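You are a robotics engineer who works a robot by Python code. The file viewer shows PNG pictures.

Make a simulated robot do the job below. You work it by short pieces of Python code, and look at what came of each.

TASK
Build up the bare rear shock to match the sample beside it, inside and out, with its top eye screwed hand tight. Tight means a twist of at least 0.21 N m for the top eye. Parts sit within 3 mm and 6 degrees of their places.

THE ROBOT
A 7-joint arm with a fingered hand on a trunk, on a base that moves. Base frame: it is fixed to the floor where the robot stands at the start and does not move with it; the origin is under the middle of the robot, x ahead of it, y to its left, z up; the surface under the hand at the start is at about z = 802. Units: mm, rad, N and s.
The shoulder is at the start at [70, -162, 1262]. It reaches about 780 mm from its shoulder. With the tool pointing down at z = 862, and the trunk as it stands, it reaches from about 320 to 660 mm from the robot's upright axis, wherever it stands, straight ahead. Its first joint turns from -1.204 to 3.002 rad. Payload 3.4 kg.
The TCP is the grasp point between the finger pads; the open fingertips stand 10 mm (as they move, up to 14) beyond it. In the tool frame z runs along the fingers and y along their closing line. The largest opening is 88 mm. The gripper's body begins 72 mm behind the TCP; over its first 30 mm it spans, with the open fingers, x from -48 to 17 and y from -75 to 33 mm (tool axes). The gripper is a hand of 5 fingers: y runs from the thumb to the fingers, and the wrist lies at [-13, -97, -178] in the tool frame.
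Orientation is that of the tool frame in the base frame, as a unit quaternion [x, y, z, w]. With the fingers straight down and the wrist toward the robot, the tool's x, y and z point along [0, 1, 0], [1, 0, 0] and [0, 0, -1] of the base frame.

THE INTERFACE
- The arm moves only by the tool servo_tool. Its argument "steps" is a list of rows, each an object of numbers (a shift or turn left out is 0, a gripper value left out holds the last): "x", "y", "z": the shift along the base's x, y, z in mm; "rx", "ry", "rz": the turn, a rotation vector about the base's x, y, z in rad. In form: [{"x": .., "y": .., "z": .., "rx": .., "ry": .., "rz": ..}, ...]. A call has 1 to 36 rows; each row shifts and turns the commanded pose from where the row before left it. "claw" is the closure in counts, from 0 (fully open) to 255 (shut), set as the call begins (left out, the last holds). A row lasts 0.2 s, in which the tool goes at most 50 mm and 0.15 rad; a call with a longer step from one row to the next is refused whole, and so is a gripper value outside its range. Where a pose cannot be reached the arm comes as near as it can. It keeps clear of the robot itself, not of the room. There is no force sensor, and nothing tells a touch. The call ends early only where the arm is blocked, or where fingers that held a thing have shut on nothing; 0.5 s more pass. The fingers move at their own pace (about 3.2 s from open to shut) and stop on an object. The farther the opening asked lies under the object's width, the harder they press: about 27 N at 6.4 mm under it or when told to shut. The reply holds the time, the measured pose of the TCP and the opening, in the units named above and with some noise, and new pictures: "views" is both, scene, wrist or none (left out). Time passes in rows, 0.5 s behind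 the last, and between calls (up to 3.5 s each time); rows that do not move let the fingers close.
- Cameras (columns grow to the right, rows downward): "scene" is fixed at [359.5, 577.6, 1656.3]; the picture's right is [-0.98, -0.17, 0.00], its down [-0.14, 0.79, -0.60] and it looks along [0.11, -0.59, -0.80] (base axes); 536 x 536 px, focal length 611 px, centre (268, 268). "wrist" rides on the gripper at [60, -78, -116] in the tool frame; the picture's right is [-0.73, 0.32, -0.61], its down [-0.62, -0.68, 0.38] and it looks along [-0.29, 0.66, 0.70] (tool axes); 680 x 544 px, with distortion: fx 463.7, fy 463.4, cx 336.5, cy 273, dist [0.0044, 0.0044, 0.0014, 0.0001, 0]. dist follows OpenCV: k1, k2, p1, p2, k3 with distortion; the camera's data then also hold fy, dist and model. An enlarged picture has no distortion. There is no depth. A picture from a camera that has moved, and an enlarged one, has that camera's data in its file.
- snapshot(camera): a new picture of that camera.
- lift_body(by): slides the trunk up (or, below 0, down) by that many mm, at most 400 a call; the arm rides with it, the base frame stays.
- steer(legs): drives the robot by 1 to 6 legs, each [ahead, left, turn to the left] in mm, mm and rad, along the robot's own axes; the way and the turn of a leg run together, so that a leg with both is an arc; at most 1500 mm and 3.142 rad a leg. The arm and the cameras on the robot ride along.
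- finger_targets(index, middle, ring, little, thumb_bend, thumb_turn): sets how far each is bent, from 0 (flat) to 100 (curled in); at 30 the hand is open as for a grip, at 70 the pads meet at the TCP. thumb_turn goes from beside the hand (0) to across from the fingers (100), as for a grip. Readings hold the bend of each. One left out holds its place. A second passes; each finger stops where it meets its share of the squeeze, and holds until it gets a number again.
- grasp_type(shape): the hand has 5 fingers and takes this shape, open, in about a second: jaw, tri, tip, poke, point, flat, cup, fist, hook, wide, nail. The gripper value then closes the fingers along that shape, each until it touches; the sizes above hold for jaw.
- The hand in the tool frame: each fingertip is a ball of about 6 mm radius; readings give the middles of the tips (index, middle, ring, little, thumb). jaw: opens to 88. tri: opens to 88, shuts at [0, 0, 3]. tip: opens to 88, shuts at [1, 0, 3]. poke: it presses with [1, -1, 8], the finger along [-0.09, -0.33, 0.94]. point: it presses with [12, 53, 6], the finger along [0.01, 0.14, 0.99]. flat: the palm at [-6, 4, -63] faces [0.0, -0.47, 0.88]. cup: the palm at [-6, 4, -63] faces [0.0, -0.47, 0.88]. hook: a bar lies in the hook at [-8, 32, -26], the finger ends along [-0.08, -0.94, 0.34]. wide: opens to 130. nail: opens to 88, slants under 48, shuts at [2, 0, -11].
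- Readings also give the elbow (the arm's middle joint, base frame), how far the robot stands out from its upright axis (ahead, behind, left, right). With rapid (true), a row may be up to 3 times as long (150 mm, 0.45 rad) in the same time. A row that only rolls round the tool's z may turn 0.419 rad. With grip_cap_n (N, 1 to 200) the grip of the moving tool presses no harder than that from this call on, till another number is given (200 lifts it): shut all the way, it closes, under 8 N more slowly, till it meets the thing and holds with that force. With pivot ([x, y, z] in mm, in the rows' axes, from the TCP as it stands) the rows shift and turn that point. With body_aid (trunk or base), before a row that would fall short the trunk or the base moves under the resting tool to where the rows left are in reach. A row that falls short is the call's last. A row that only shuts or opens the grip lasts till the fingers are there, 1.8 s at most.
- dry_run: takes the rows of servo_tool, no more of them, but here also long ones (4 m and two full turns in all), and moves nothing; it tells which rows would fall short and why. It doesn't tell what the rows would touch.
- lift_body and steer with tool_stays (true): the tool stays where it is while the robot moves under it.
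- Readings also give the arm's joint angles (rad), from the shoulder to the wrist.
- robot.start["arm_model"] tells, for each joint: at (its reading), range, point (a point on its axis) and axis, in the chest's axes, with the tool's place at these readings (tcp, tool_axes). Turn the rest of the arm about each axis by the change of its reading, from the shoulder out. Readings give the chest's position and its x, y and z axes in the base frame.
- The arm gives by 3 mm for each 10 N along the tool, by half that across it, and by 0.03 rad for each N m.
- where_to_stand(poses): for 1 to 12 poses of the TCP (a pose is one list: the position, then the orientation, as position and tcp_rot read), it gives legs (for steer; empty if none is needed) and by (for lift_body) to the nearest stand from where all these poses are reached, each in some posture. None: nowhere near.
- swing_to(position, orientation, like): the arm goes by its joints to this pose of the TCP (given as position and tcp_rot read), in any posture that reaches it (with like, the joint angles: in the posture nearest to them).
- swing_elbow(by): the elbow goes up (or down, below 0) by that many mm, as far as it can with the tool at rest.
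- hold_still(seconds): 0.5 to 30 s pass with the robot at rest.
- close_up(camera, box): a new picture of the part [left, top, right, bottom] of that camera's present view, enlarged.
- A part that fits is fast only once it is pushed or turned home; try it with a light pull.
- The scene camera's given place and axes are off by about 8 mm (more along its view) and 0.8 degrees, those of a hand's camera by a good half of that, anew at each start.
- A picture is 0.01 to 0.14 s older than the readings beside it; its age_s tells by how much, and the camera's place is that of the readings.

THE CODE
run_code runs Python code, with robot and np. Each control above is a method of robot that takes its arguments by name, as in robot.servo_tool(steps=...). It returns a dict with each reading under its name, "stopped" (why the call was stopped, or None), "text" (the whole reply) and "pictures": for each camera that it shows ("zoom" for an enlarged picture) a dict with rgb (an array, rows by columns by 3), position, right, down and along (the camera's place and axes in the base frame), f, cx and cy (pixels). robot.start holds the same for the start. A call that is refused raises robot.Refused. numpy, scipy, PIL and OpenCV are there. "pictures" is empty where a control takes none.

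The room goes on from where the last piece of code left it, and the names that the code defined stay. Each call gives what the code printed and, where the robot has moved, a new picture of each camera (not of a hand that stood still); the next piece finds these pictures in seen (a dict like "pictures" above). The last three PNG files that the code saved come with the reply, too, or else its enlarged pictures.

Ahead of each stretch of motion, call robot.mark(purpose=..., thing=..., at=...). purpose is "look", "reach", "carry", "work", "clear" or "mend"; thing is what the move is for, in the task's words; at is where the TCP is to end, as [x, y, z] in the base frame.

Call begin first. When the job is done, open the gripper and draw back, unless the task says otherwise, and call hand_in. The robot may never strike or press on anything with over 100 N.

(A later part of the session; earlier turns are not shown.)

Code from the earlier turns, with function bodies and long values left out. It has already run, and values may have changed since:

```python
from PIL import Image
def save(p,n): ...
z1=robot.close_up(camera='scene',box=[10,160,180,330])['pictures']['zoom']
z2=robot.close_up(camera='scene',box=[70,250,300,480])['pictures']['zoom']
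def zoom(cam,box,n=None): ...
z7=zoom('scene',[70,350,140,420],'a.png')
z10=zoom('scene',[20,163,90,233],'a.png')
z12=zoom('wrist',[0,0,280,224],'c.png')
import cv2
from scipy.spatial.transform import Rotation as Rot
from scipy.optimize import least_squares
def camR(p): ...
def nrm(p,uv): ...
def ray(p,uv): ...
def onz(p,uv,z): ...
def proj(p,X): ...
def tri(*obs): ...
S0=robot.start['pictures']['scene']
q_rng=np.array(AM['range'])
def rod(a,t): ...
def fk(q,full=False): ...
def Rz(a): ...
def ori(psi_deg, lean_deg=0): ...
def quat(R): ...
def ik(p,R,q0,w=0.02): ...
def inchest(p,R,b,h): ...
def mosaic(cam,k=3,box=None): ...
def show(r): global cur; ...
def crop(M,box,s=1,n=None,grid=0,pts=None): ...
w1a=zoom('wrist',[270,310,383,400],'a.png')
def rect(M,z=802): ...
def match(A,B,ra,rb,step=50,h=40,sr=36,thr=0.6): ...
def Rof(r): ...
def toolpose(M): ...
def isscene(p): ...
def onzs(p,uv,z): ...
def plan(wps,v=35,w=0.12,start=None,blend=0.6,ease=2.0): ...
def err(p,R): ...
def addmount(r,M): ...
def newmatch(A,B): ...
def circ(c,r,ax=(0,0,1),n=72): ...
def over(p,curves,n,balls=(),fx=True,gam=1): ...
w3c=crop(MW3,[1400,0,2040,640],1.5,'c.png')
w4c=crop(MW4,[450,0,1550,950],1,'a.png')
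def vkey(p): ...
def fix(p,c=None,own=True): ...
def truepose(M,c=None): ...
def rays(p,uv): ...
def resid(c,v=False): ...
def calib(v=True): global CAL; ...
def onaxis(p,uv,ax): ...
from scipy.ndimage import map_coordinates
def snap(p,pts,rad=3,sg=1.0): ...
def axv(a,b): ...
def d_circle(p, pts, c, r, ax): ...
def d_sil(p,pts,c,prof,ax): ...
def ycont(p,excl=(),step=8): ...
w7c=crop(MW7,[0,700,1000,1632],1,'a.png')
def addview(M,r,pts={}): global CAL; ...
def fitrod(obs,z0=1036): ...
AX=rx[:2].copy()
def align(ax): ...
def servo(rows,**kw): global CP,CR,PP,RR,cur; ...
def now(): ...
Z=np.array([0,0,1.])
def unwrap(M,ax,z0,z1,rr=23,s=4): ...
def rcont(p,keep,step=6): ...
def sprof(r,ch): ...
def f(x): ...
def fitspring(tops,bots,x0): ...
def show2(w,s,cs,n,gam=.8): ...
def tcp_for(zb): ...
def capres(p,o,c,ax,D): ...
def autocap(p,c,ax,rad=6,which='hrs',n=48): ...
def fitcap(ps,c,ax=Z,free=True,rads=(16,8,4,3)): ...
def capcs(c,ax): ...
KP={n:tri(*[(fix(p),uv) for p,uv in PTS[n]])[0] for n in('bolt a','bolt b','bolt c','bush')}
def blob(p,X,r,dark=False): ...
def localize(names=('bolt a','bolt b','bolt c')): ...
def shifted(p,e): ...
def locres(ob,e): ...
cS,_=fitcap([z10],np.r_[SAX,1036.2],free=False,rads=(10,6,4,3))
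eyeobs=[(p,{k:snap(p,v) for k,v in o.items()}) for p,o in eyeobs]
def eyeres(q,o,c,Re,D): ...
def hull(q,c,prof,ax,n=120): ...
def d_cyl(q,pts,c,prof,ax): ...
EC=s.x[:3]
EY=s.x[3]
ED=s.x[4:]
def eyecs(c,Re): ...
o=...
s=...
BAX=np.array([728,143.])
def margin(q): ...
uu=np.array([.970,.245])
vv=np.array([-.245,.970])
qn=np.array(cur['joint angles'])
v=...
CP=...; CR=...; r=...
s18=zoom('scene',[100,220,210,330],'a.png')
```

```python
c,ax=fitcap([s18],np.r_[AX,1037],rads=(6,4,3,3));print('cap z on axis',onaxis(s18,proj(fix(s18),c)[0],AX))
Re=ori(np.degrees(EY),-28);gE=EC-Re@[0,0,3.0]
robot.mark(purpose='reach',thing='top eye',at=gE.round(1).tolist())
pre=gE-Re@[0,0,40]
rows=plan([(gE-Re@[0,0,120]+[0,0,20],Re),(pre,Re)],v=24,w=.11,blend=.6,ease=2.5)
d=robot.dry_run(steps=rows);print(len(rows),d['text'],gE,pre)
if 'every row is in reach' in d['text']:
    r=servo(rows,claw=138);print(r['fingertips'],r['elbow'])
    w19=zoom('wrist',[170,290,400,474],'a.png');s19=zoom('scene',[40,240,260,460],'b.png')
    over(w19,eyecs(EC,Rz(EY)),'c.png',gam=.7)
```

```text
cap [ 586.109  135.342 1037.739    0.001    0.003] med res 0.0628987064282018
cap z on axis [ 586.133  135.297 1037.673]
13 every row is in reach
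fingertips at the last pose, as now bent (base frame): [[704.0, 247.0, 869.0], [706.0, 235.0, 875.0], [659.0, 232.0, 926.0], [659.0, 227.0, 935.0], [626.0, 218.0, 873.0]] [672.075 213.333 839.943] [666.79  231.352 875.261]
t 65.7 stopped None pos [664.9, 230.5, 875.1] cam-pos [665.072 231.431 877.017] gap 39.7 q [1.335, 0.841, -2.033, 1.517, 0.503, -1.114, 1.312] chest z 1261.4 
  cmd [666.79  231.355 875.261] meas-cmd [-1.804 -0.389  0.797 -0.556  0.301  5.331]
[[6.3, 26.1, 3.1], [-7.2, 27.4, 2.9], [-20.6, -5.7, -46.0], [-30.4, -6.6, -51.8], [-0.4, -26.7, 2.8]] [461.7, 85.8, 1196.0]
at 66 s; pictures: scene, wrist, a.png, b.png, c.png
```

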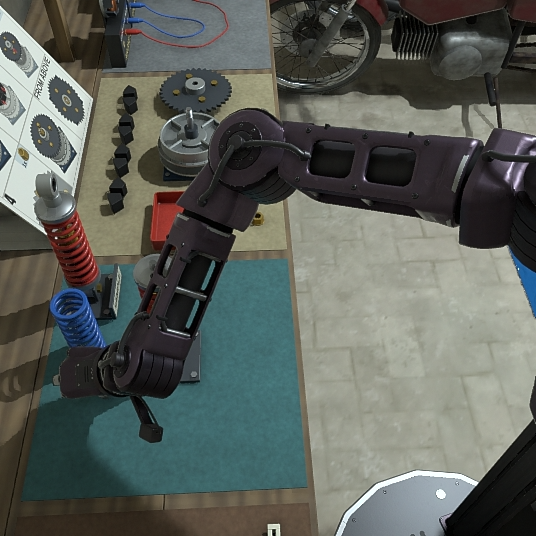

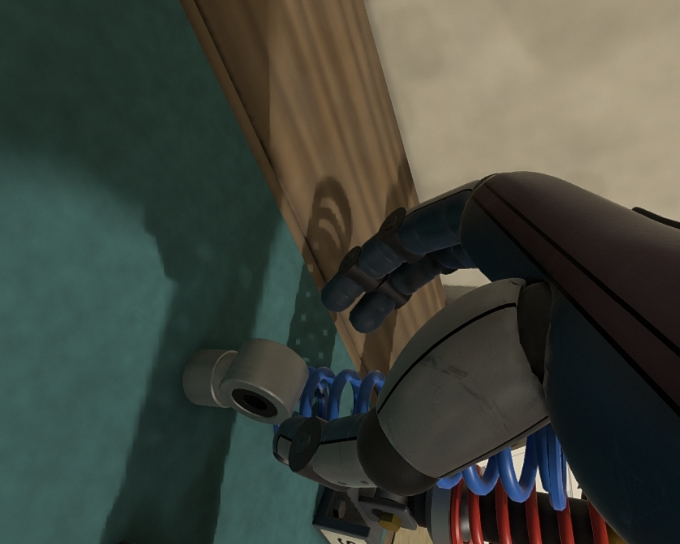

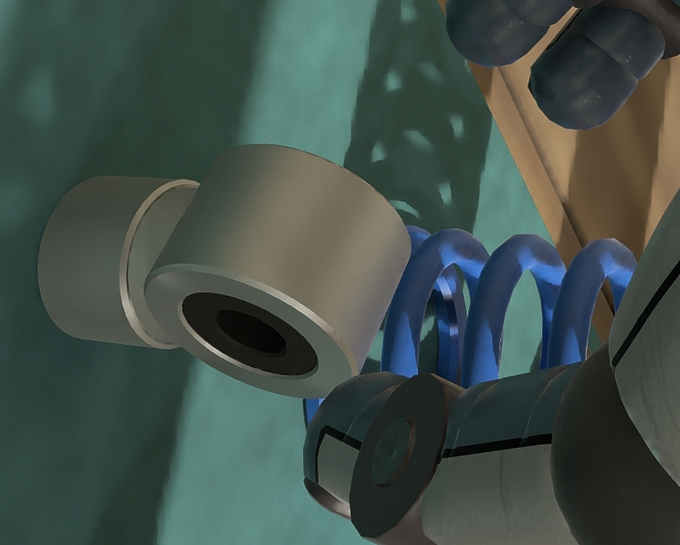

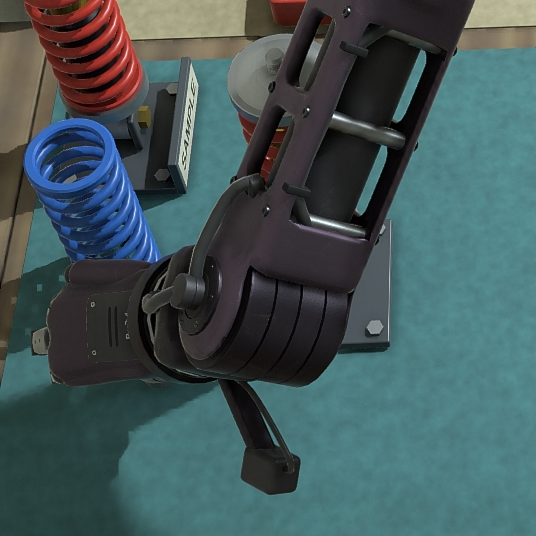

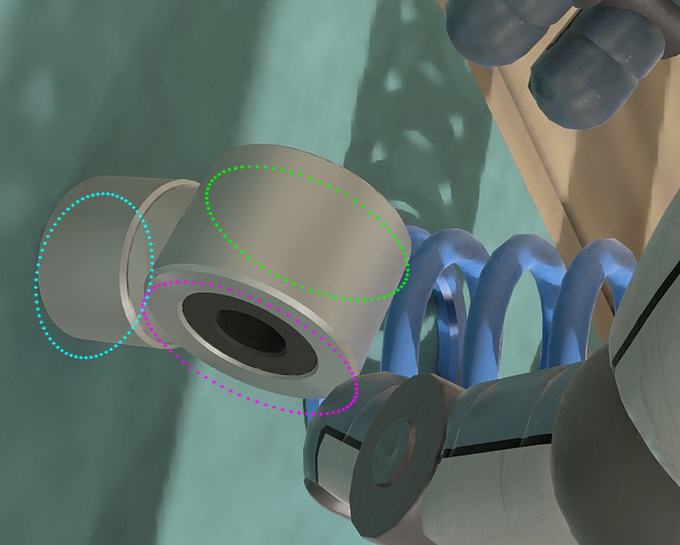

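```python
def edgesearch(p,uv,rad,thr=.18):
    im=cv2.GaussianBlur(np.sqrt(p['rgb'].astype(np.float32)),(0,0),1.0);H,W=im.shape[:2]
    tn=np.roll(uv,-1,0)-np.roll(uv,1,0);nn=np.c_[tn[:,1],-tn[:,0]];nn/=np.linalg.norm(nn,axis=1)[:,None];t=np.arange(-rad,rad+.01,.25);L=[]
    for u,m in zip(uv,nn):
        if not(rad+2<u[0]<W-rad-2 and rad+2<u[1]<H-rad-2): continue
        g=np.linalg.norm([map_coordinates(im[...,j],[u[1]+(t+.7)*m[1],u[0]+(t+.7)*m[0]],order=1)-map_coordinates(im[...,j],[u[1]+(t-.7)*m[1],u[0]+(t-.7)*m[0]],order=1) for j in range(3)],axis=0)
        i=g.argmax()
        if 0<i<len(t)-1 and g[i]>thr: L.append(u+t[i]*m)
    return np.array(L).reshape(-1,2)
def resamp(H,n):
    H=np.vstack([H,H[:1]]);s=np.r_[0,np.cumsum(np.linalg.norm(np.diff(H,axis=0),axis=1))];t=np.linspace(0,s[-1],n,endpoint=False);return np.c_[np.interp(t,s,H[:,0]),np.interp(t,s,H[:,1])]
def autoeye(p,c,Rr,rad):
    q=fix(p);D=ED;e=Rr[:,0];u=Rr[:,2];sg=np.sign((q['position']-c)@e);o={}
    rp=[(-D[1],D[0]-.8),(-D[1]+.8,D[0]),(D[1]-.8,D[0]),(D[1],D[0]-.8)]
    for k,pr,a,n in (('ring',rp,e,70),('b',[(sg*D[1],D[2])],e,30),('sh',[(-D[4],D[3]-.5),(-D[4]+.5,D[3]),(-15,D[3])],u,50)):
        i,uv=hull(q,c,pr,a);L=edgesearch(p,resamp(uv[i],n),rad)
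        if k=='sh' and len(L): L=L[d_cyl(q,L,c,rp,e)>.7]
        if len(L): o[k]=L
    return o
def fiteye(ps,c,Rr,free=True,rads=(20,10,5,3,3),prior=None):
    x=np.r_[c,0,0,0]
    Rx=lambda x:Rot.from_rotvec(x[3:]).as_matrix()@Rr
    for rad in rads:
        ob=[(p,autoeye(p,x[:3],Rx(x),rad if not isscene(p) else max(3,rad/2))) for p in ps];x0=x.copy()
        def f(d):
            y=x0+(d-1)*[1,1,1,.03,.03,.03]
            return np.concatenate([eyeres(fix(p),o,y[:3],Rx(y),ED) for p,o in ob]+[np.repeat((y[:2]-prior)*1,20) if prior is not None else []]+[np.repeat(y[3:5]*(0.1 if free else 100),50)])
        s=least_squares(f,np.ones(6),loss='cauchy',f_scale=rad*.03,diff_step=2e-3,max_nfev=25);x=x0+(s.x-1)*[1,1,1,.03,.03,.03]
    R=Rx(x);print('eye',x[:3],'up',R[:,2],'yaw',round(np.degrees(np.arctan2(R[1,0],R[0,0])),2),'med res',round(np.median(abs(s.fun[:-100])),3));return x[:3],R
c,Rr=fiteye([w19],EC+[2,1,0],Rz(EY),free=False);over(w19,eyecs(c,Rr),'c.png',gam=.7)
fiteye([w19],c,Rr,rads=(3,3))
P0,R0=toolpose(w19);print('eye in tool',R0.T@(c-P0),'true tcp',P0-(c-EC),'cmd',CP)
def wrist_of(P,R): return P+R@[-13,-97,-178]
def armclear(w,el):
    pts=np.vstack([circ(np.r_[AX,1031],28),circ(np.r_[AX,1050],5),circ(np.r_[AX,1000],26)]);d=el-w;L=np.linalg.norm(d);d/=L;t=np.clip((pts-w)@d,0,L);return np.linalg.norm(pts-w-np.outer(t,d),axis=1).min()
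print(armclear(wrist_of(PP,RR),np.array(cur['elbow'])),armclear(wrist_of(gE,Re),np.array([452,72,1160.])))
```

```text
eye [673.219 214.754 838.335] up [0. 0. 1.] yaw 15.27 med res 0.09
eye [673.042 215.127 838.561] up [-0.004  0.012  1.   ] yaw 17.0 med res 0.047
eye in tool [ 2.006  3.017 42.751] true tcp [664.325 228.658 875.976] cmd [666.79  231.355 875.261]
92.05251506457057 63.13964322694912
at 66 s; pictures: c.png
```

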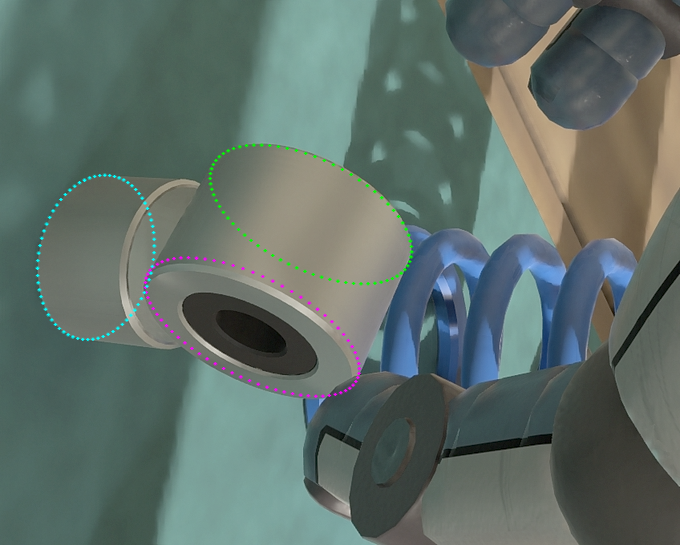

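```python
r=servo(plan([(CP+R0@[2.0,3.0,18],CR),(CP+R0@[2.0,3.0,39.0],CR)],v=13));print(r['elbow'],armclear(wrist_of(PP,RR),np.array(cur['elbow'])))
WB=[200,270,420,446]
w20=zoom('wrist',WB);P0,R0=toolpose(w20);c,Rr=fiteye([w20],P0+R0@[0,0,3.5],Rz(EY),free=False);et=R0.T@(c-P0);print('eye in tool',et);over(w20,eyecs(c,Rr),'a.png',gam=.7)
if np.linalg.norm(et-[0,0,3.5])<2.5:
    d=R0@[et[0],et[1],0]*.8
    r=servo([dict(x=d[0],y=d[1],z=d[2])]+[{}]*6,claw=218,grip_cap_n=7);print(r['fingertips'])
    w21=zoom('wrist',WB);P0,R0=toolpose(w21);c,Rr=fiteye([w21],P0+R0@[0,0,3.5],Rz(EY));et=R0.T@(c-P0);print('eye in tool',et);over(w21,eyecs(c,Rr),'b.png',gam=.7)
```

```text
t 67.4 stopped None pos [672.4, 216.5, 839.7] cam-pos [673.126 216.222 840.593] gap 39.7 q [1.244, 0.812, -2.026, 1.379, 0.459, -1.009, 1.333] chest z 1261.4 
  cmd [674.417 216.356 839.893] meas-cmd [-1.654  0.005  0.253 -0.368  0.739  4.858]
[457.9, 92.5, 1174.0] 68.96048085377144
eye [672.614 213.988 837.32 ] up [0. 0. 1.] yaw 16.69 med res 0.056
eye in tool [-0.227 -1.126  3.827]
t 69.9 stopped None pos [672.4, 216.3, 839.8] cam-pos [673.16  215.923 840.64 ] gap 16.6 q [1.244, 0.812, -2.026, 1.379, 0.457, -1.009, 1.333] chest z 1261.4 
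  cmd [673.599 215.945 839.979] meas-cmd [-0.819  0.166  0.241 -0.089  0.305  4.022]
[[7.6, 11.6, 3.3], [-7.3, 13.3, 2.9], [-20.7, -4.0, -54.7], [-31.1, -4.1, -59.6], [0.2, -12.9, 2.2]]
eye [671.876 215.183 838.497] up [0.127 0.074 0.989] yaw 13.88 med res 0.028
eye in tool [ 0.703 -1.441  2.054]
at 70 s; pictures: scene, wrist, a.png, b.png
```

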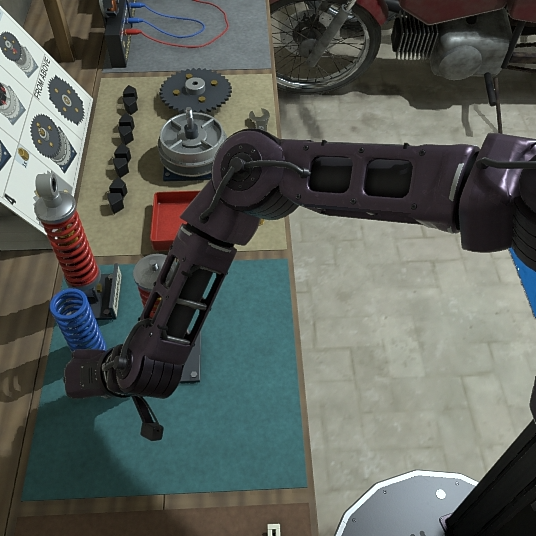

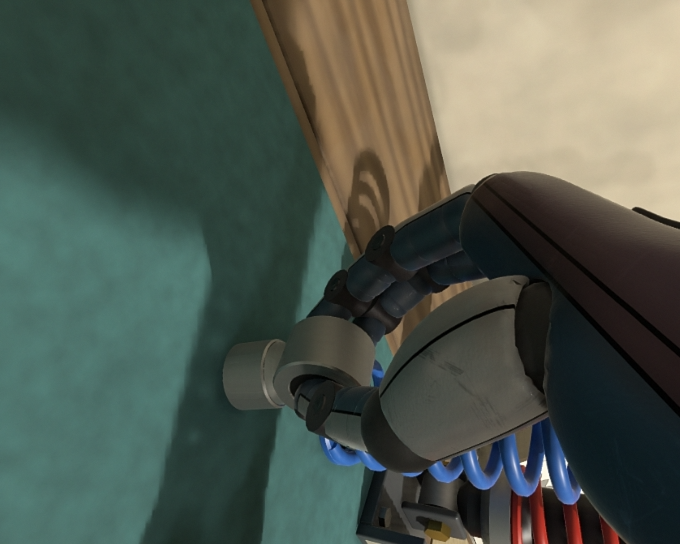

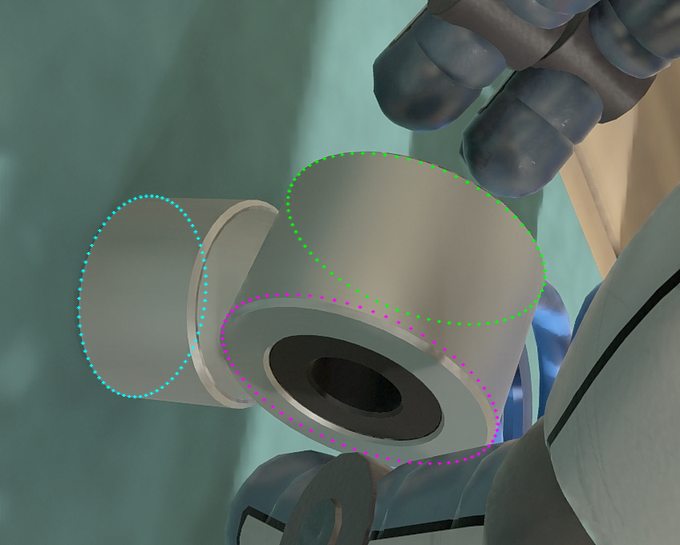

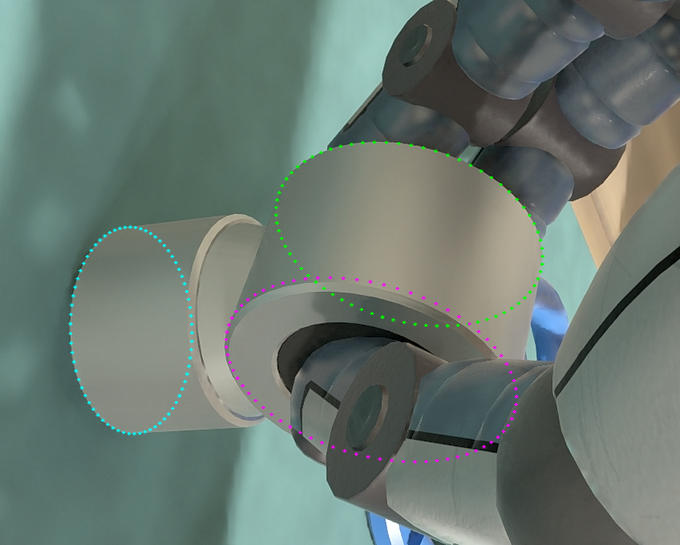

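```python
robot.mark(purpose='carry',thing='top eye',at=[586.7,135.6,1085])
rows=[dict(z=4),dict(z=8,y=1)]+plan([(CP+[-6,22,60],CR)],start=(CP+[0,1,12],CR),v=16,ease=1)
r=servo(rows);print(r['fingertips'])
def held(n='a.png',c0=None):
    global et,Et,w
    w=zoom('wrist',WB);P0,R0=toolpose(w);c,Rr=fiteye([w],P0+R0@et,R0@Et);et=R0.T@(c-P0);Et=R0.T@Rr
    print('eye in tool',et,'up',Et[:,2],'bore',Et[:,0]);over(w,eyecs(c,Rr),n,gam=.7);return c,Rr
Et=R0.T@Rr;print(Et[:,2],Et[:,0])
c,Rr=held()
def eyepose(yaw_deg,zb,xy=None):
    R=Rz(np.radians(yaw_deg))@Et.T;return np.r_[AX if xy is None else xy,zb+ED[4]]-R@et,R
for y0 in (75,105,135,165):
    p1,R1_=eyepose(y0,1062)
    rows=plan([([650,235,1060],eyepose(35,0)[1]),(p1+[0,0,25],R1_),(p1,R1_)],v=40,w=.14)
    rows2=plan([eyepose(y,1050) for y in np.arange(y0,y0-270,-15)],start=(p1,R1_),v=100,w=np.radians(22.5),ease=0,blend=0)
    print(y0,len(rows),len(rows2),robot.dry_run(steps=(rows+rows2)[:36])['text'][:700],'\n')
```

```text
t 71.7 stopped None pos [666.7, 238.4, 902.3] cam-pos [667.288 237.515 901.506] gap 15.8 q [1.389, 0.859, -2.016, 1.567, 0.545, -1.159, 1.267] chest z 1261.2 
  cmd [667.599 237.945 899.979] meas-cmd [-0.605  0.013  1.924  1.517 -0.276  5.015]
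[[7.2, 11.3, 3.4], [-7.3, 13.3, 2.9], [-20.7, -4.0, -54.7], [-31.1, -4.1, -59.6], [1.3, -14.8, 2.2]]
[-0.433  0.143 -0.89 ] [0.025 0.989 0.147]
eye [665.898 236.909 899.13 ] up [0.124 0.047 0.991] yaw 13.44 med res 0.047
eye in tool [ 0.95  -1.507  2.185] up [-0.455  0.133 -0.88 ] bore [0.012 0.99  0.143]
75 12 12 would fall short: row 16, 17, 18, 19, 20, 21, 22, 23, 24 (row 16: joint 3, 6 at its end (1 is at the shoulder); short by 1.0 mm and 0.367 rad; no clear posture reaches the last pose from here; it does with the base 71.0 mm ahead and -71.0 to the left and the trunk moved by 150.0; it does with the tool turned by [0.0, -0.471, -0.244] rad about the base axes; with body_aid the robot looks for a place from which the rows are in reach)
fingertips at the last pose, as now bent (base frame): [[572.0, 129.0, 1081.0], [571.0, 142.0, 1088.0], [596.0, 129.0, 1143.0], [597.0, 136.0, 1151.0], [597.0, 136.0, 1082.0]] 

105 16 12 would fall short: row 21, 22, 23, 24, 25, 26, 27, 28 (row 21: joint 3, 6 at its end (1 is at the shoulder); short by 0.0 mm and 0.244 rad; no clear posture reaches the last pose from here; it does with the base 200.0 mm ahead and 0.0 to the left; it does with the tool turned by [0.227, -0.401, -0.244] rad about the base axes; with body_aid the robot looks for a place from which the rows are in reach)
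fingertips at the last pose, as now bent (base frame): [[576.0, 123.0, 1081.0], [569.0, 134.0, 1088.0], [598.0, 135.0, 1143.0], [595.0, 142.0, 1151.0], [595.0, 141.0, 1082.0]] 

135 20 12 would fall short: row 19, 20, 26, 27, 28, 29, 30, 31, 32 (row 19: joint 3, 6 at its end (1 is at the shoulder); short by 8.0 mm and 0.052 rad; no clear posture reaches the last pose from here; it does with the base 100.0 mm ahead and 0.0 to the left; it does with the tool turned by [0.052, -0.244, -0.052] rad about the base axes; with body_aid the robot looks for a place from which the rows are in reach)
fingertips at the last pose, as now bent (base frame): [[583.0, 121.0, 1082.0], [572.0, 126.0, 1088.0], [596.0, 142.0, 1144.0], [590.0, 146.0, 1152.0], [590.0, 146.0, 1082.0]] 

165 23 12 would fall short: row 19, 20, 21, 22, 23, 24, 25, 31, 32, 33, 34, 35 (row 19: joint 3, 6 at its end (1 is at the shoulder); short by 10.0 mm and 0.175 rad; another posture of the arm reaches the last pose; with body_aid the robot looks for a place from which the rows are in reach)
fingertips at the last pose, as now bent (base frame): [[590.0, 122.0, 1081.0], [578.0, 121.0, 1088.0], [591.0, 146.0, 1143.0], [584.0, 147.0, 1151.0], [584.0, 147.0, 1082.0]]
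at 72 s; pictures: scene, wrist, a.png
```

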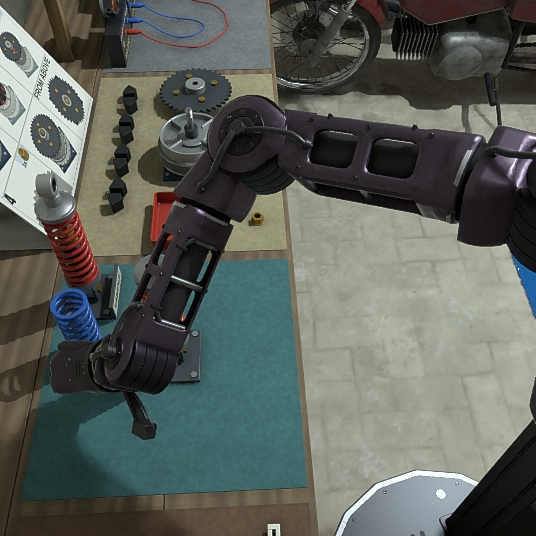

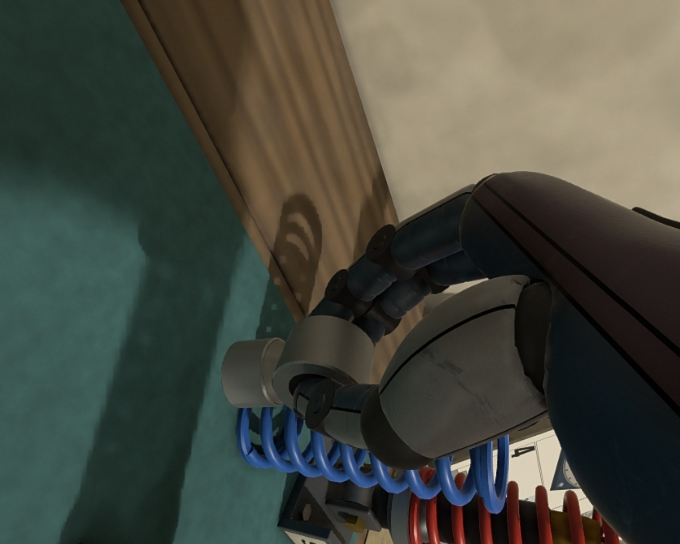

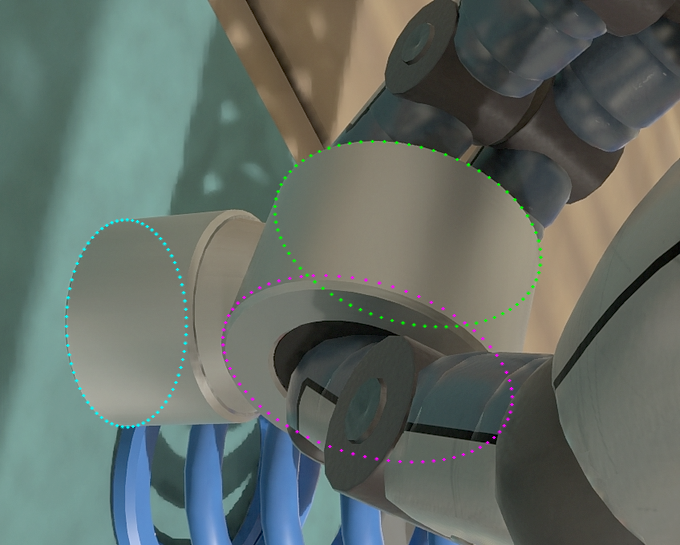

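```python
from scipy.optimize import minimize
B=np.array([30.7,276.5,0.501])
def best(p,R,h,q0):
    pc,Rc_=inchest(p,R,B,h)
    def eq(x):
        pp,RR_=fk(x[:7]);return np.r_[(pp-pc)/300,Rot.from_matrix(RR_@Rc_.T).as_rotvec()]
    s=minimize(lambda x:-x[7]+.003*np.sum((x[:7]-q0)**2),np.r_[q0,0],method='SLSQP',constraints=[dict(type='eq',fun=eq),dict(type='ineq',fun=lambda x:np.r_[x[:7]-q_rng[:,0]-x[7],q_rng[:,1]-x[:7]-x[7]])],options=dict(maxiter=60))
    return s.x[:7],(s.x[7] if np.linalg.norm(eq(s.x))<1e-3 else -9)
qn=np.array(cur['joint angles'])
for name,fn in (('lean',lambda y:eyepose(y,1046)),('vert',lambda y:(np.r_[AX,1078],ori(y)))):
    for h in (1262,1330,1390,1445):
        res={}
        for sg in (1,-1):
            q=qn.copy()
            for y in range(40,40+sg*200,sg*20):
                q2,m=best(*fn(y),h,q);res[y]=(round(m,2),q2)
                if m>-1:q=q2
        print(name,h,' '.join(f'{y}:{res[y][0]}' for y in sorted(res)))
        if h==1390:
            for y in sorted(res)[::2]: print('    ',y,res[y][1])
```

```text
lean 1262 -140:-0.59 -120:-0.47 -100:-0.35 -80:-0.26 -60:-0.2 -40:-0.17 -20:-0.15 0:-0.09 20:0.09 40:0.24 60:0.36 80:0.54 100:0.53 120:0.19 140:-0.05 160:-0.31 180:-0.53 200:-0.65 220:-0.73
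lean 1330 -140:-0.53 -120:-0.39 -100:-0.27 -80:-0.19 -60:-0.14 -40:-0.12 -20:-0.1 0:-0.04 20:0.2 40:0.3 60:0.41 80:0.6 100:0.43 120:0.31 140:0.03 160:-0.24 180:-0.48 200:-0.62 220:-0.73
lean 1390 -140:-9 -120:-0.36 -100:-0.22 -80:-0.13 -60:-0.08 -40:-0.06 -20:-0.05 0:0.02 20:0.25 40:0.4 60:0.51 80:0.69 100:0.8 120:0.41 140:0.08 160:-0.23 180:-0.53 200:-9 220:-9
     -140 [ 1.349  0.516 -2.877  0.197  2.752 -2.055  2.25 ]
     -100 [ 1.681  0.534 -2.782  0.96   2.15  -1.63   2.15 ]
     -60 [ 1.811  0.66  -2.648  1.511  1.493 -1.496  2.153]
     -20 [ 1.859  0.891 -2.617  1.945  0.804 -1.465  1.987]
     20 [ 1.646  1.371 -2.311  2.143  0.171 -1.159  1.349]
     60 [ 1.363  1.619 -1.986  2.     0.185 -0.301  0.689]
     100 [ 1.195  1.547 -1.768  1.596 -0.408  0.616  0.879]
     140 [ 1.668  1.167 -2.486  1.06  -0.151  1.334  0.276]
     180 [ 1.42   0.718 -2.805  0.385 -0.006  1.948 -0.327]
     220 [ 1.197  0.511 -0.407  0.116 -2.8    2.209 -0.92 ]
lean 1445 -140:-9 -120:-9 -100:-0.18 -80:-0.08 -60:-0.03 -40:-0.01 -20:0.0 0:0.07 20:0.29 40:0.53 60:0.64 80:0.82 100:0.82 120:0.43 140:0.07 160:-0.33 180:-9 200:-9 220:-9
vert 1262 -140:-0.07 -120:-0.01 -100:0.05 -80:0.12 -60:0.2 -40:0.3 -20:0.36 0:0.37 20:0.44 40:0.56 60:0.71 80:0.49 100:0.28 120:0.09 140:-0.07 160:-0.18 180:-0.19 200:-0.19 220:-0.24
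vert 1330 -140:-0.15 -120:-0.11 -100:-0.08 -80:-0.06 -60:-0.04 -40:0.01 -20:0.13 0:0.34 20:0.47 40:0.59 60:0.75 80:0.51 100:0.31 120:0.13 140:-0.03 160:-0.14 180:-0.18 200:-0.18 220:-0.18
vert 1390 -140:-0.07 -120:-0.03 -100:-0.01 -80:0.01 -60:0.04 -40:0.1 -20:0.24 0:0.48 20:0.55 40:0.67 60:0.82 80:0.63 100:0.41 120:0.21 140:0.04 160:-0.07 180:-0.11 200:-0.1 220:-0.16
     -140 [ 1.79   0.742 -2.638  1.192  2.15  -1.482  3.074]
     -100 [ 1.859  0.828 -2.572  1.55   1.628 -1.42   2.858]
     -60 [ 1.891  1.02  -2.526  1.871  1.077 -1.374  2.538]
     -20 [ 1.775  1.341 -2.326  2.036  0.636 -1.175  1.91 ]
     20 [ 1.393  1.544 -1.89   1.962  0.757 -0.658  1.02 ]
     60 [ 1.275  1.521 -1.741  1.689  1.925 -0.537 -0.665]
     100 [ 1.564  1.32  -2.074  1.33   2.452 -1.004 -1.661]
     140 [ 1.718  0.987 -2.522  1.02   2.706 -1.371 -2.372]
     180 [ 1.724  0.774 -2.679  0.953  2.579 -1.527 -2.896]
     220 [ 1.721  0.814 -2.445  1.192  2.014 -1.571 -3.159]
vert 1445 -140:-0.03 -120:0.04 -100:0.07 -80:0.09 -60:0.12 -40:0.18 -20:0.33 0:0.57 20:0.66 40:0.78 60:0.93 80:0.66 100:0.43 120:0.24 140:0.07 160:-0.05 180:-0.08 200:-0.09 220:-0.17
at 72 s; pictures: none, as the robot has not moved
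```

```python
robot.mark(purpose='carry',thing='top eye',at=eyepose(122,1050)[0].round(1).tolist())
z0=cur['chest position'][2];r=robot.lift_body(by=172);cur=r;print(r['position'],r['chest position'],r['finger_gap'],r['stopped']);CP=CP+[0,0,r['chest position'][2]-z0]
p1,R1_=eyepose(122,1061)
rows=plan([([625,185,1125],eyepose(70,0)[1]),(p1+[0,0,18],eyepose(118,0)[1]),(p1,R1_)],v=20,w=.125,ease=2.5)
rows2=plan([eyepose(y,1048) for y in np.arange(122,-31,-10)],start=(p1,R1_),v=100,w=np.radians(10),ease=0,blend=0)
print(len(rows),len(rows2),robot.dry_run(steps=(rows+rows2)[:36])['text'][:400])
d=robot.dry_run(steps=rows)
if 'every row is in reach' in d['text']:
    r=servo(rows);print(r['elbow']);c,Rr=held()
    s22=zoom('scene',[105,205,195,295],'b.png');over(s22,eyecs(c,Rr),'c.png')
```

```text
[667.1, 236.3, 1072.5] [30.2, 275.5, 1435.9] 15.4 None
19 16 every row is in reach
fingertips at the last pose, as now bent (base frame): [[600.0, 134.0, 1077.0], [595.0, 123.0, 1084.0], [579.0, 146.0, 1139.0], [575.0, 140.0, 1147.0], [575.0, 139.0, 1078.0]]
t 80.2 stopped None pos [584.4, 133.9, 1093.9] cam-pos [ 584.691  134.77  1095.716] gap 16.0 q [0.297, 1.267, -0.588, 1.265, 2.332, -1.176, -2.33] chest z 1435.1 
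  cmd [ 585.88   136.458 1096.454] meas-cmd [-1.334 -2.123 -1.647  3.414 -0.742  1.527]
[352.6, -59.9, 1340.8]
eye [ 586.049  133.695 1093.579] up [-0.022 -0.     1.   ] yaw 121.86 med res 0.043
eye in tool [ 0.439 -1.934  1.906] up [-0.44   0.147 -0.886] bore [0.015 0.988 0.156]
at 80 s; pictures: scene, wrist, a.png, b.png, c.png
```

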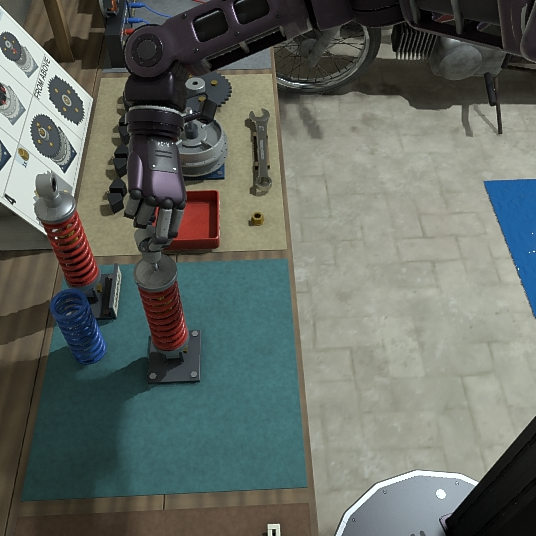

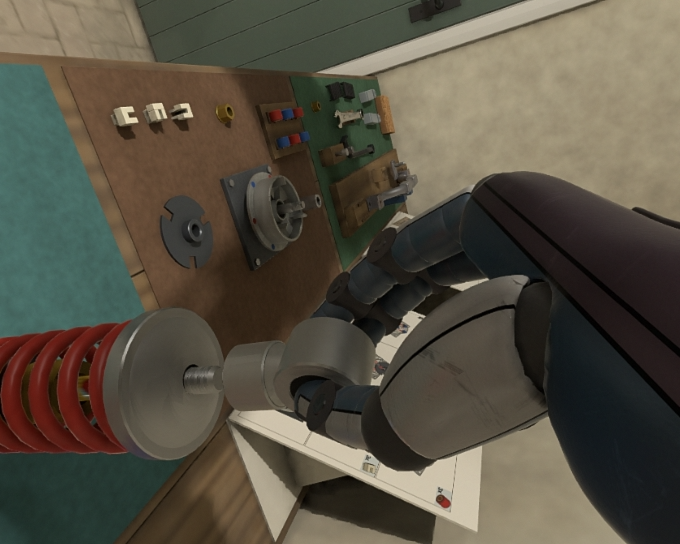

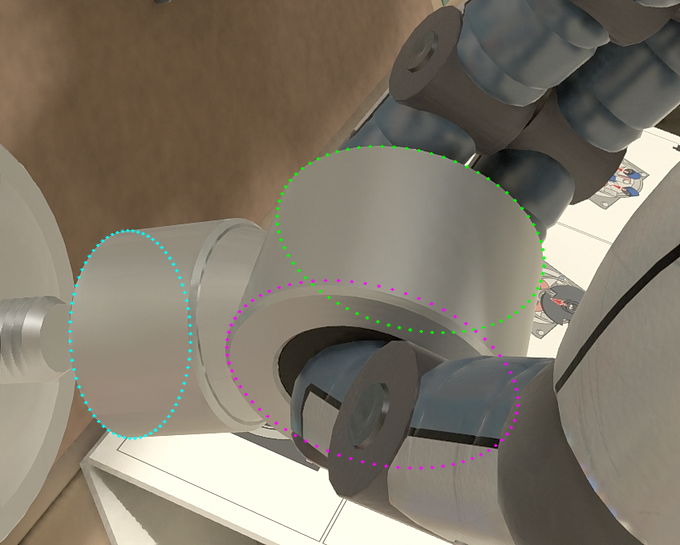

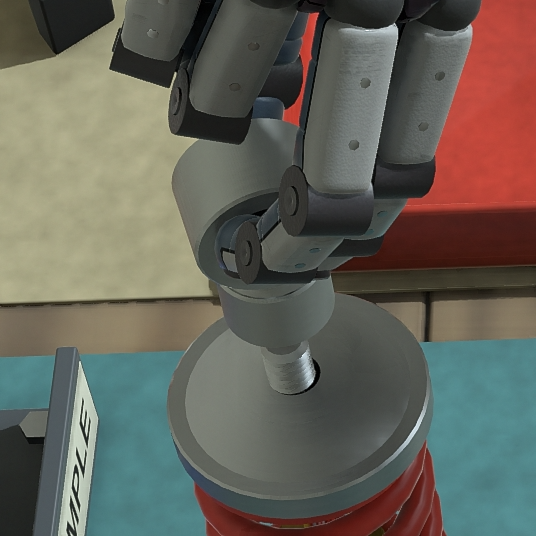

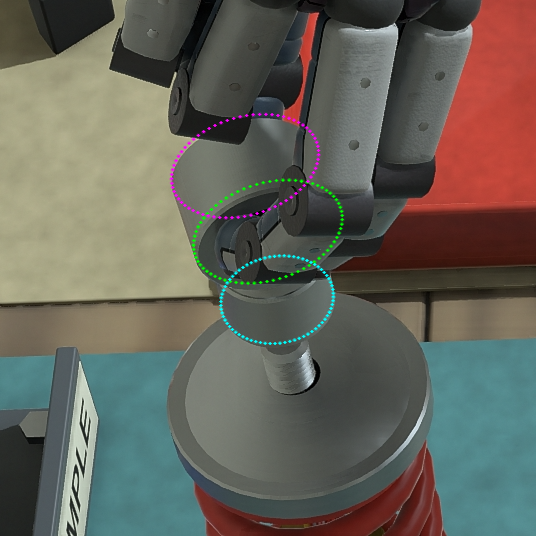

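```python
CAPC=np.array([586.2,135.45,1037.5])
def measure(n='a.png',sc=True):
    global et,Et
    W=robot.snapshot(camera='wrist')['pictures']['wrist'];u=proj(fix(W),CAPC-[0,0,7])[0]
    x0=float(np.clip(u[0]-110,0,460));y0=float(np.clip(u[1]-88,0,368))
    wc=zoom('wrist',[x0,y0,x0+220,y0+176]);we=zoom('wrist',WB);se=zoom('scene',[105,210,195,300]);P0,R0=toolpose(we)
    cc,_=fitcap([wc],CAPC+(P0-PP),free=False,rads=(16,8,4,3))
    ce,Rr=fiteye([we],P0+R0@et,R0@Et);et=R0.T@(ce-P0);Et=R0.T@Rr
    e=CAPC-cc;ce2=ce+e
    print(' view offset',e,'eye true',ce2,'bottom',ce2-Rr[:,2]*ED[4],'above cap',round(ce2[2]-ED[4]-CAPC[2],2),'\n in tool',et,Et[:,2],Et[:,0],'true tcp-cmd',P0+e-CP)
    a=over(wc,capcs(cc,Z),None,gam=.8);b=over(we,eyecs(ce,Rr),None,gam=.8);c=over(se,eyecs(ce2,Rr),None,gam=.8)
    Image.fromarray(np.hstack([a[:536,80:600],b[:536,:600],c[:,60:480]])).save(n)
    global LAST;LAST=(wc,we,se)
    return ce2,Rr,P0+e
ce,Rr,Pt=measure()
fiteye([LAST[2]],ce,Rr,rads=(6,6))
wc=LAST[0];save(wc,'b.png')
```

```text
cap [ 586.491  134.713 1038.28     0.       0.   ] med res 0.039255503430938185
eye [ 586.045  133.671 1093.599] up [-0.022 -0.001  1.   ] yaw 121.85 med res 0.042
 view offset [-0.291  0.737 -0.78 ] eye true [ 585.754  134.409 1092.819] bottom [ 586.476  134.432 1059.929] above cap 22.42 
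 in tool [ 0.444 -1.948  1.878] [-0.44   0.146 -0.886] [0.014 0.988 0.156] true tcp-cmd [-1.48  -0.951 -1.519]
eye [ 583.635  138.469 1098.182] up [-0.025  0.022  0.999] yaw 121.72 med res 0.099
at 80 s; pictures: a.png, b.png
```

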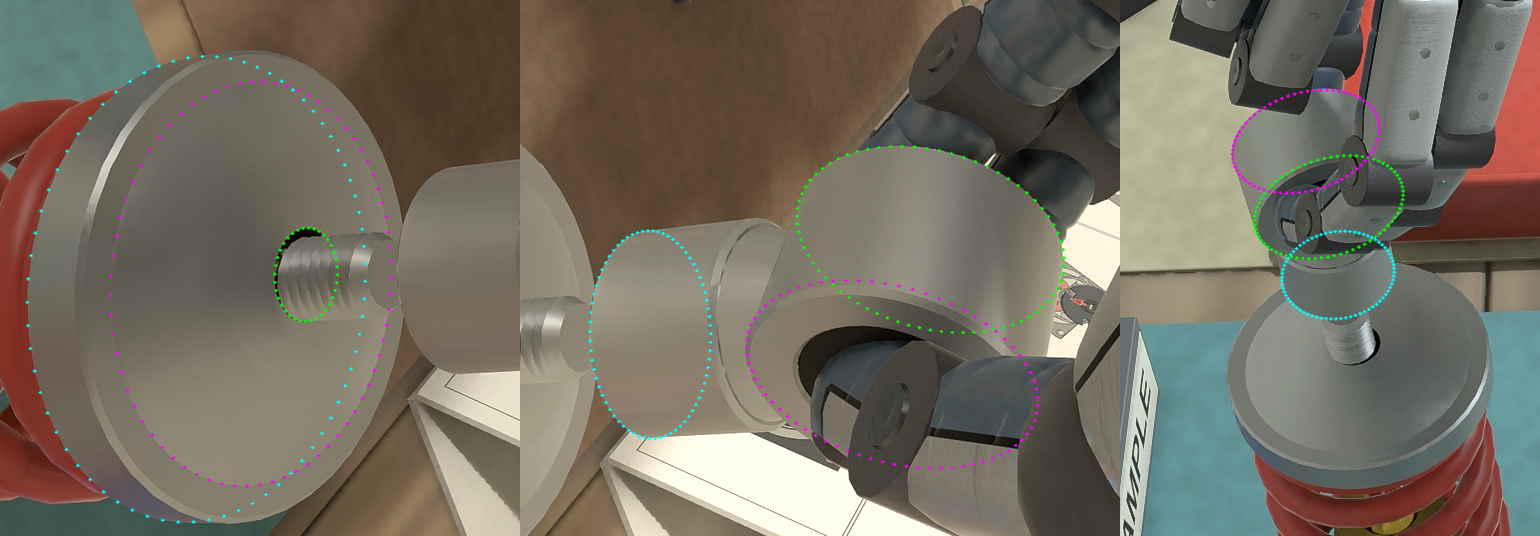

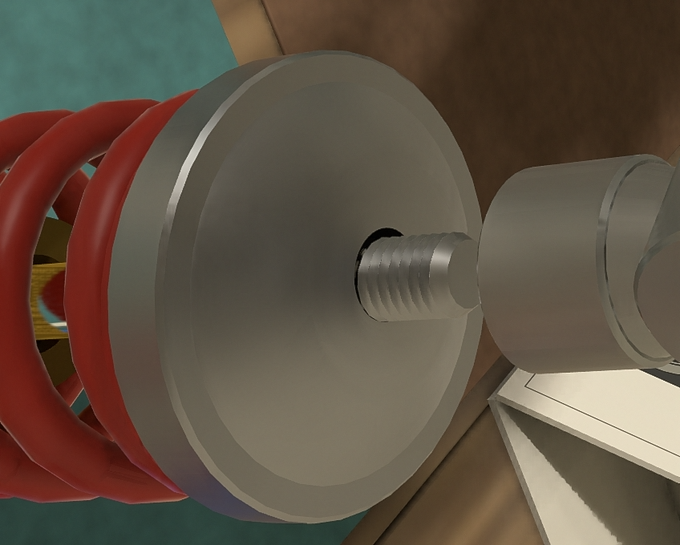

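```python
OFF=CP-Pt;ROFF=CR@toolpose(LAST[1])[1].T
def cmdpose(yaw,zb):
    p,R=eyepose(yaw,zb);return p+OFF,ROFF@R
r=servo(plan([cmdpose(122,1053),cmdpose(122,1047)],v=3,ease=1.5))
ce,Rr,Pt=measure()
```

```text
t 82.0 stopped None pos [585.3, 137.4, 1081.2] cam-pos [ 586.718  136.5   1081.957] gap 16.0 q [0.323, 1.22, -0.6, 1.21, 2.3, -1.204, -2.334] chest z 1435.1 
  cmd [ 586.858  137.633 1083.56 ] meas-cmd [-0.849 -0.683 -1.982  1.989 -3.457 -1.192]
cap [ 587.194  134.371 1037.682    0.       0.   ] med res 0.044593314547470515
eye [ 588.023  135.439 1079.739] up [0.001 0.005 1.   ] yaw 121.96 med res 0.049
 view offset [-0.994  1.079 -0.182] eye true [ 587.029  136.518 1079.557] bottom [ 587.01   136.366 1046.659] above cap 9.16 
 in tool [ 0.464 -1.924  1.958] [-0.444  0.148 -0.884] [0.017 0.987 0.157] true tcp-cmd [-1.134 -0.053 -1.785]
at 82 s; pictures: scene, wrist, a.png
```

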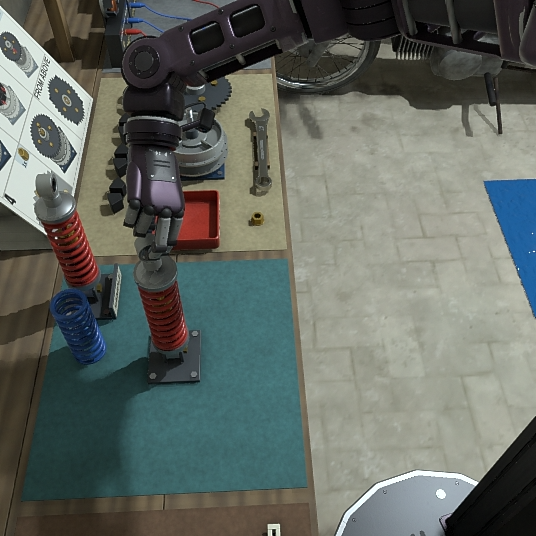

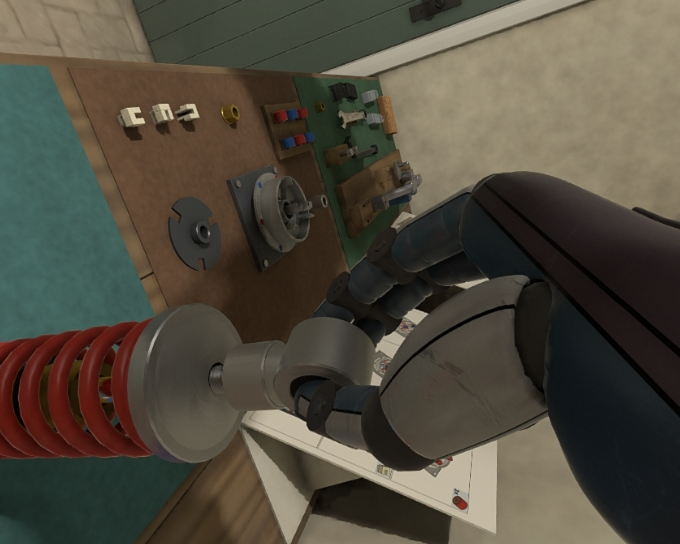

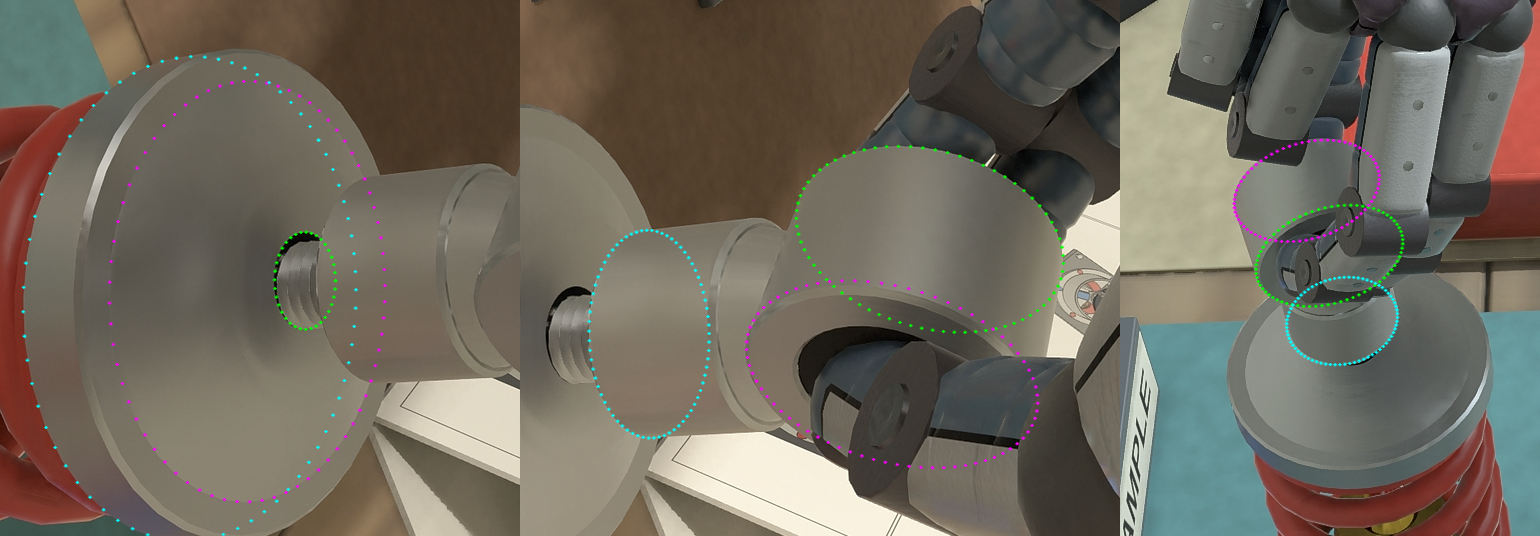

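```python
OFF=(OFF+2*(CP-Pt))/3
r=servo(plan([cmdpose(122,1043.2)],v=1.5,ease=0))
ce,Rr,Pt=measure()
```

```text
t 83.0 stopped None pos [585.6, 136.3, 1078.1] cam-pos [ 585.492  136.365 1079.979] gap 16.0 q [0.321, 1.215, -0.6, 1.199, 2.3, -1.206, -2.34] chest z 1435.1 
  cmd [ 586.633  136.988 1080.017] meas-cmd [-1.087 -0.655 -0.978 -2.004 -2.675 -0.4  ]
cap [ 586.157  134.973 1038.491    0.       0.   ] med res 0.03536727321655645
eye [ 586.609  135.129 1077.611] up [-0.008 -0.005  1.   ] yaw 120.47 med res 0.045
 view offset [ 0.043  0.477 -0.991] eye true [ 586.652  135.606 1076.62 ] bottom [ 586.913  135.777 1043.723] above cap 6.22 
 in tool [ 0.759 -1.977  1.976] [-0.434  0.144 -0.889] [-0.008  0.986  0.164] true tcp-cmd [-1.098 -0.145 -1.028]
at 83 s; pictures: scene, wrist, a.png
```

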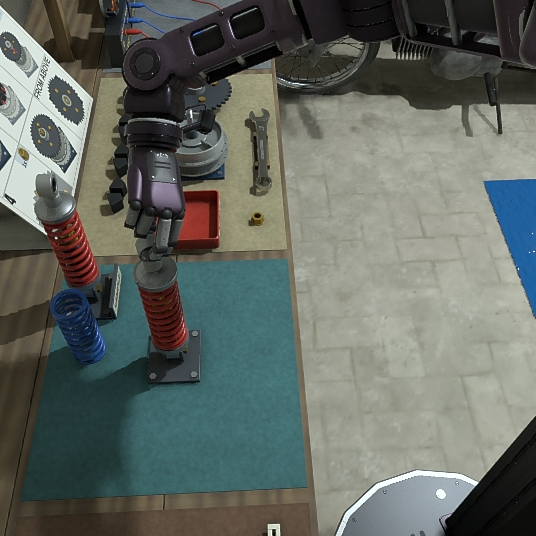

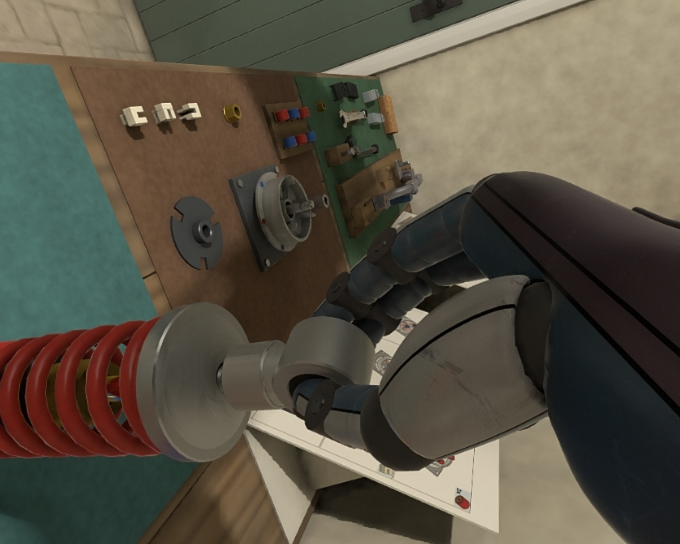

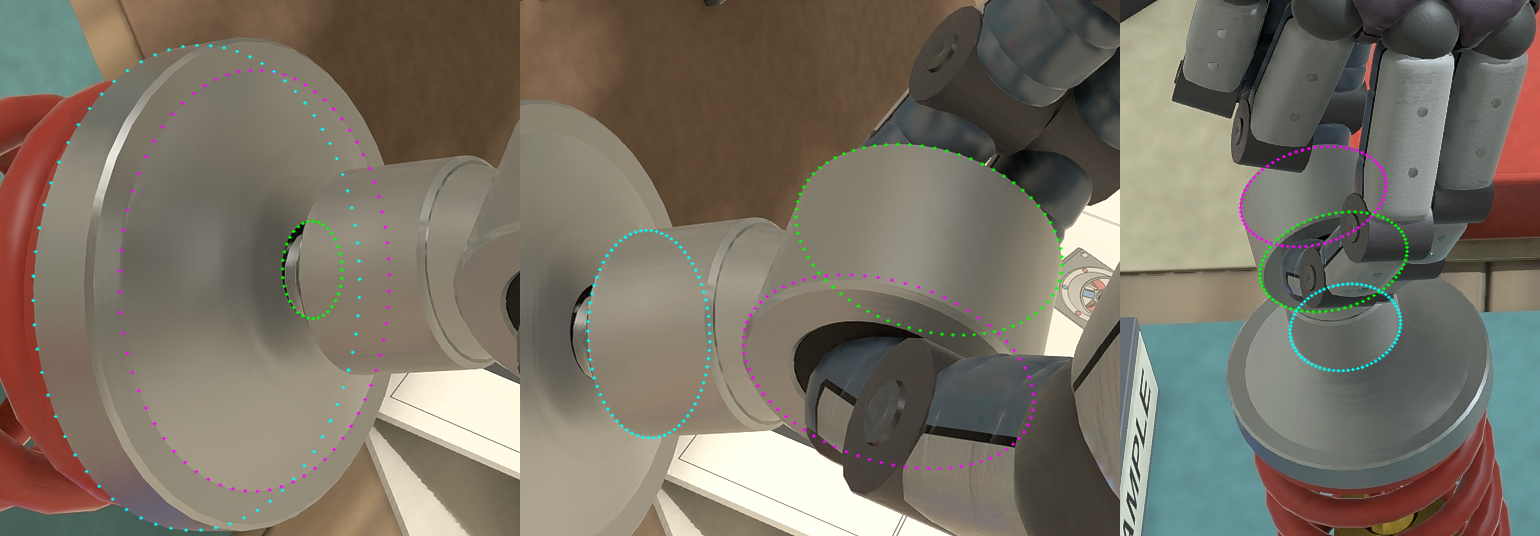

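```python
def stroke(y0,y1,dz,w=0.14,piv=None,ease=1.5,start=None):
    P,R=start or now();piv=np.r_[piv if piv is not None else P[:2],P[2]]
    n=max(2,int(abs(y1-y0)/3));wps=[]
    for t in np.linspace(0,1,n+1)[1:]:
        Q=Rz(np.radians((y1-y0)*t));wps.append((piv+Q@(P-piv)+[0,0,dz*t],Q@R))
    return plan(wps,v=100,w=w,ease=ease,blend=0,start=(P,R))
piv=AX+[1.0,0.2]
for y1 in (-35,-45,-60):
    rows=stroke(122,y1,-1.6,piv=piv);print(y1,len(rows),robot.dry_run(steps=rows)['text'][:400])
```

```text
-35 22 every row is in reach
fingertips at the last pose, as now bent (base frame): [[601.0, 132.0, 1072.0], [595.0, 122.0, 1078.0], [580.0, 147.0, 1133.0], [575.0, 141.0, 1141.0], [577.0, 141.0, 1072.0]]
-45 23 every row is in reach
fingertips at the last pose, as now bent (base frame): [[600.0, 130.0, 1072.0], [592.0, 120.0, 1078.0], [582.0, 147.0, 1133.0], [577.0, 143.0, 1141.0], [578.0, 142.0, 1072.0]]
-60 25 every row is in reach
fingertips at the last pose, as now bent (base frame): [[598.0, 126.0, 1072.0], [588.0, 119.0, 1078.0], [585.0, 148.0, 1133.0], [579.0, 145.0, 1141.0], [580.0, 144.0, 1072.0]]
at 83 s; pictures: scene, wrist
```

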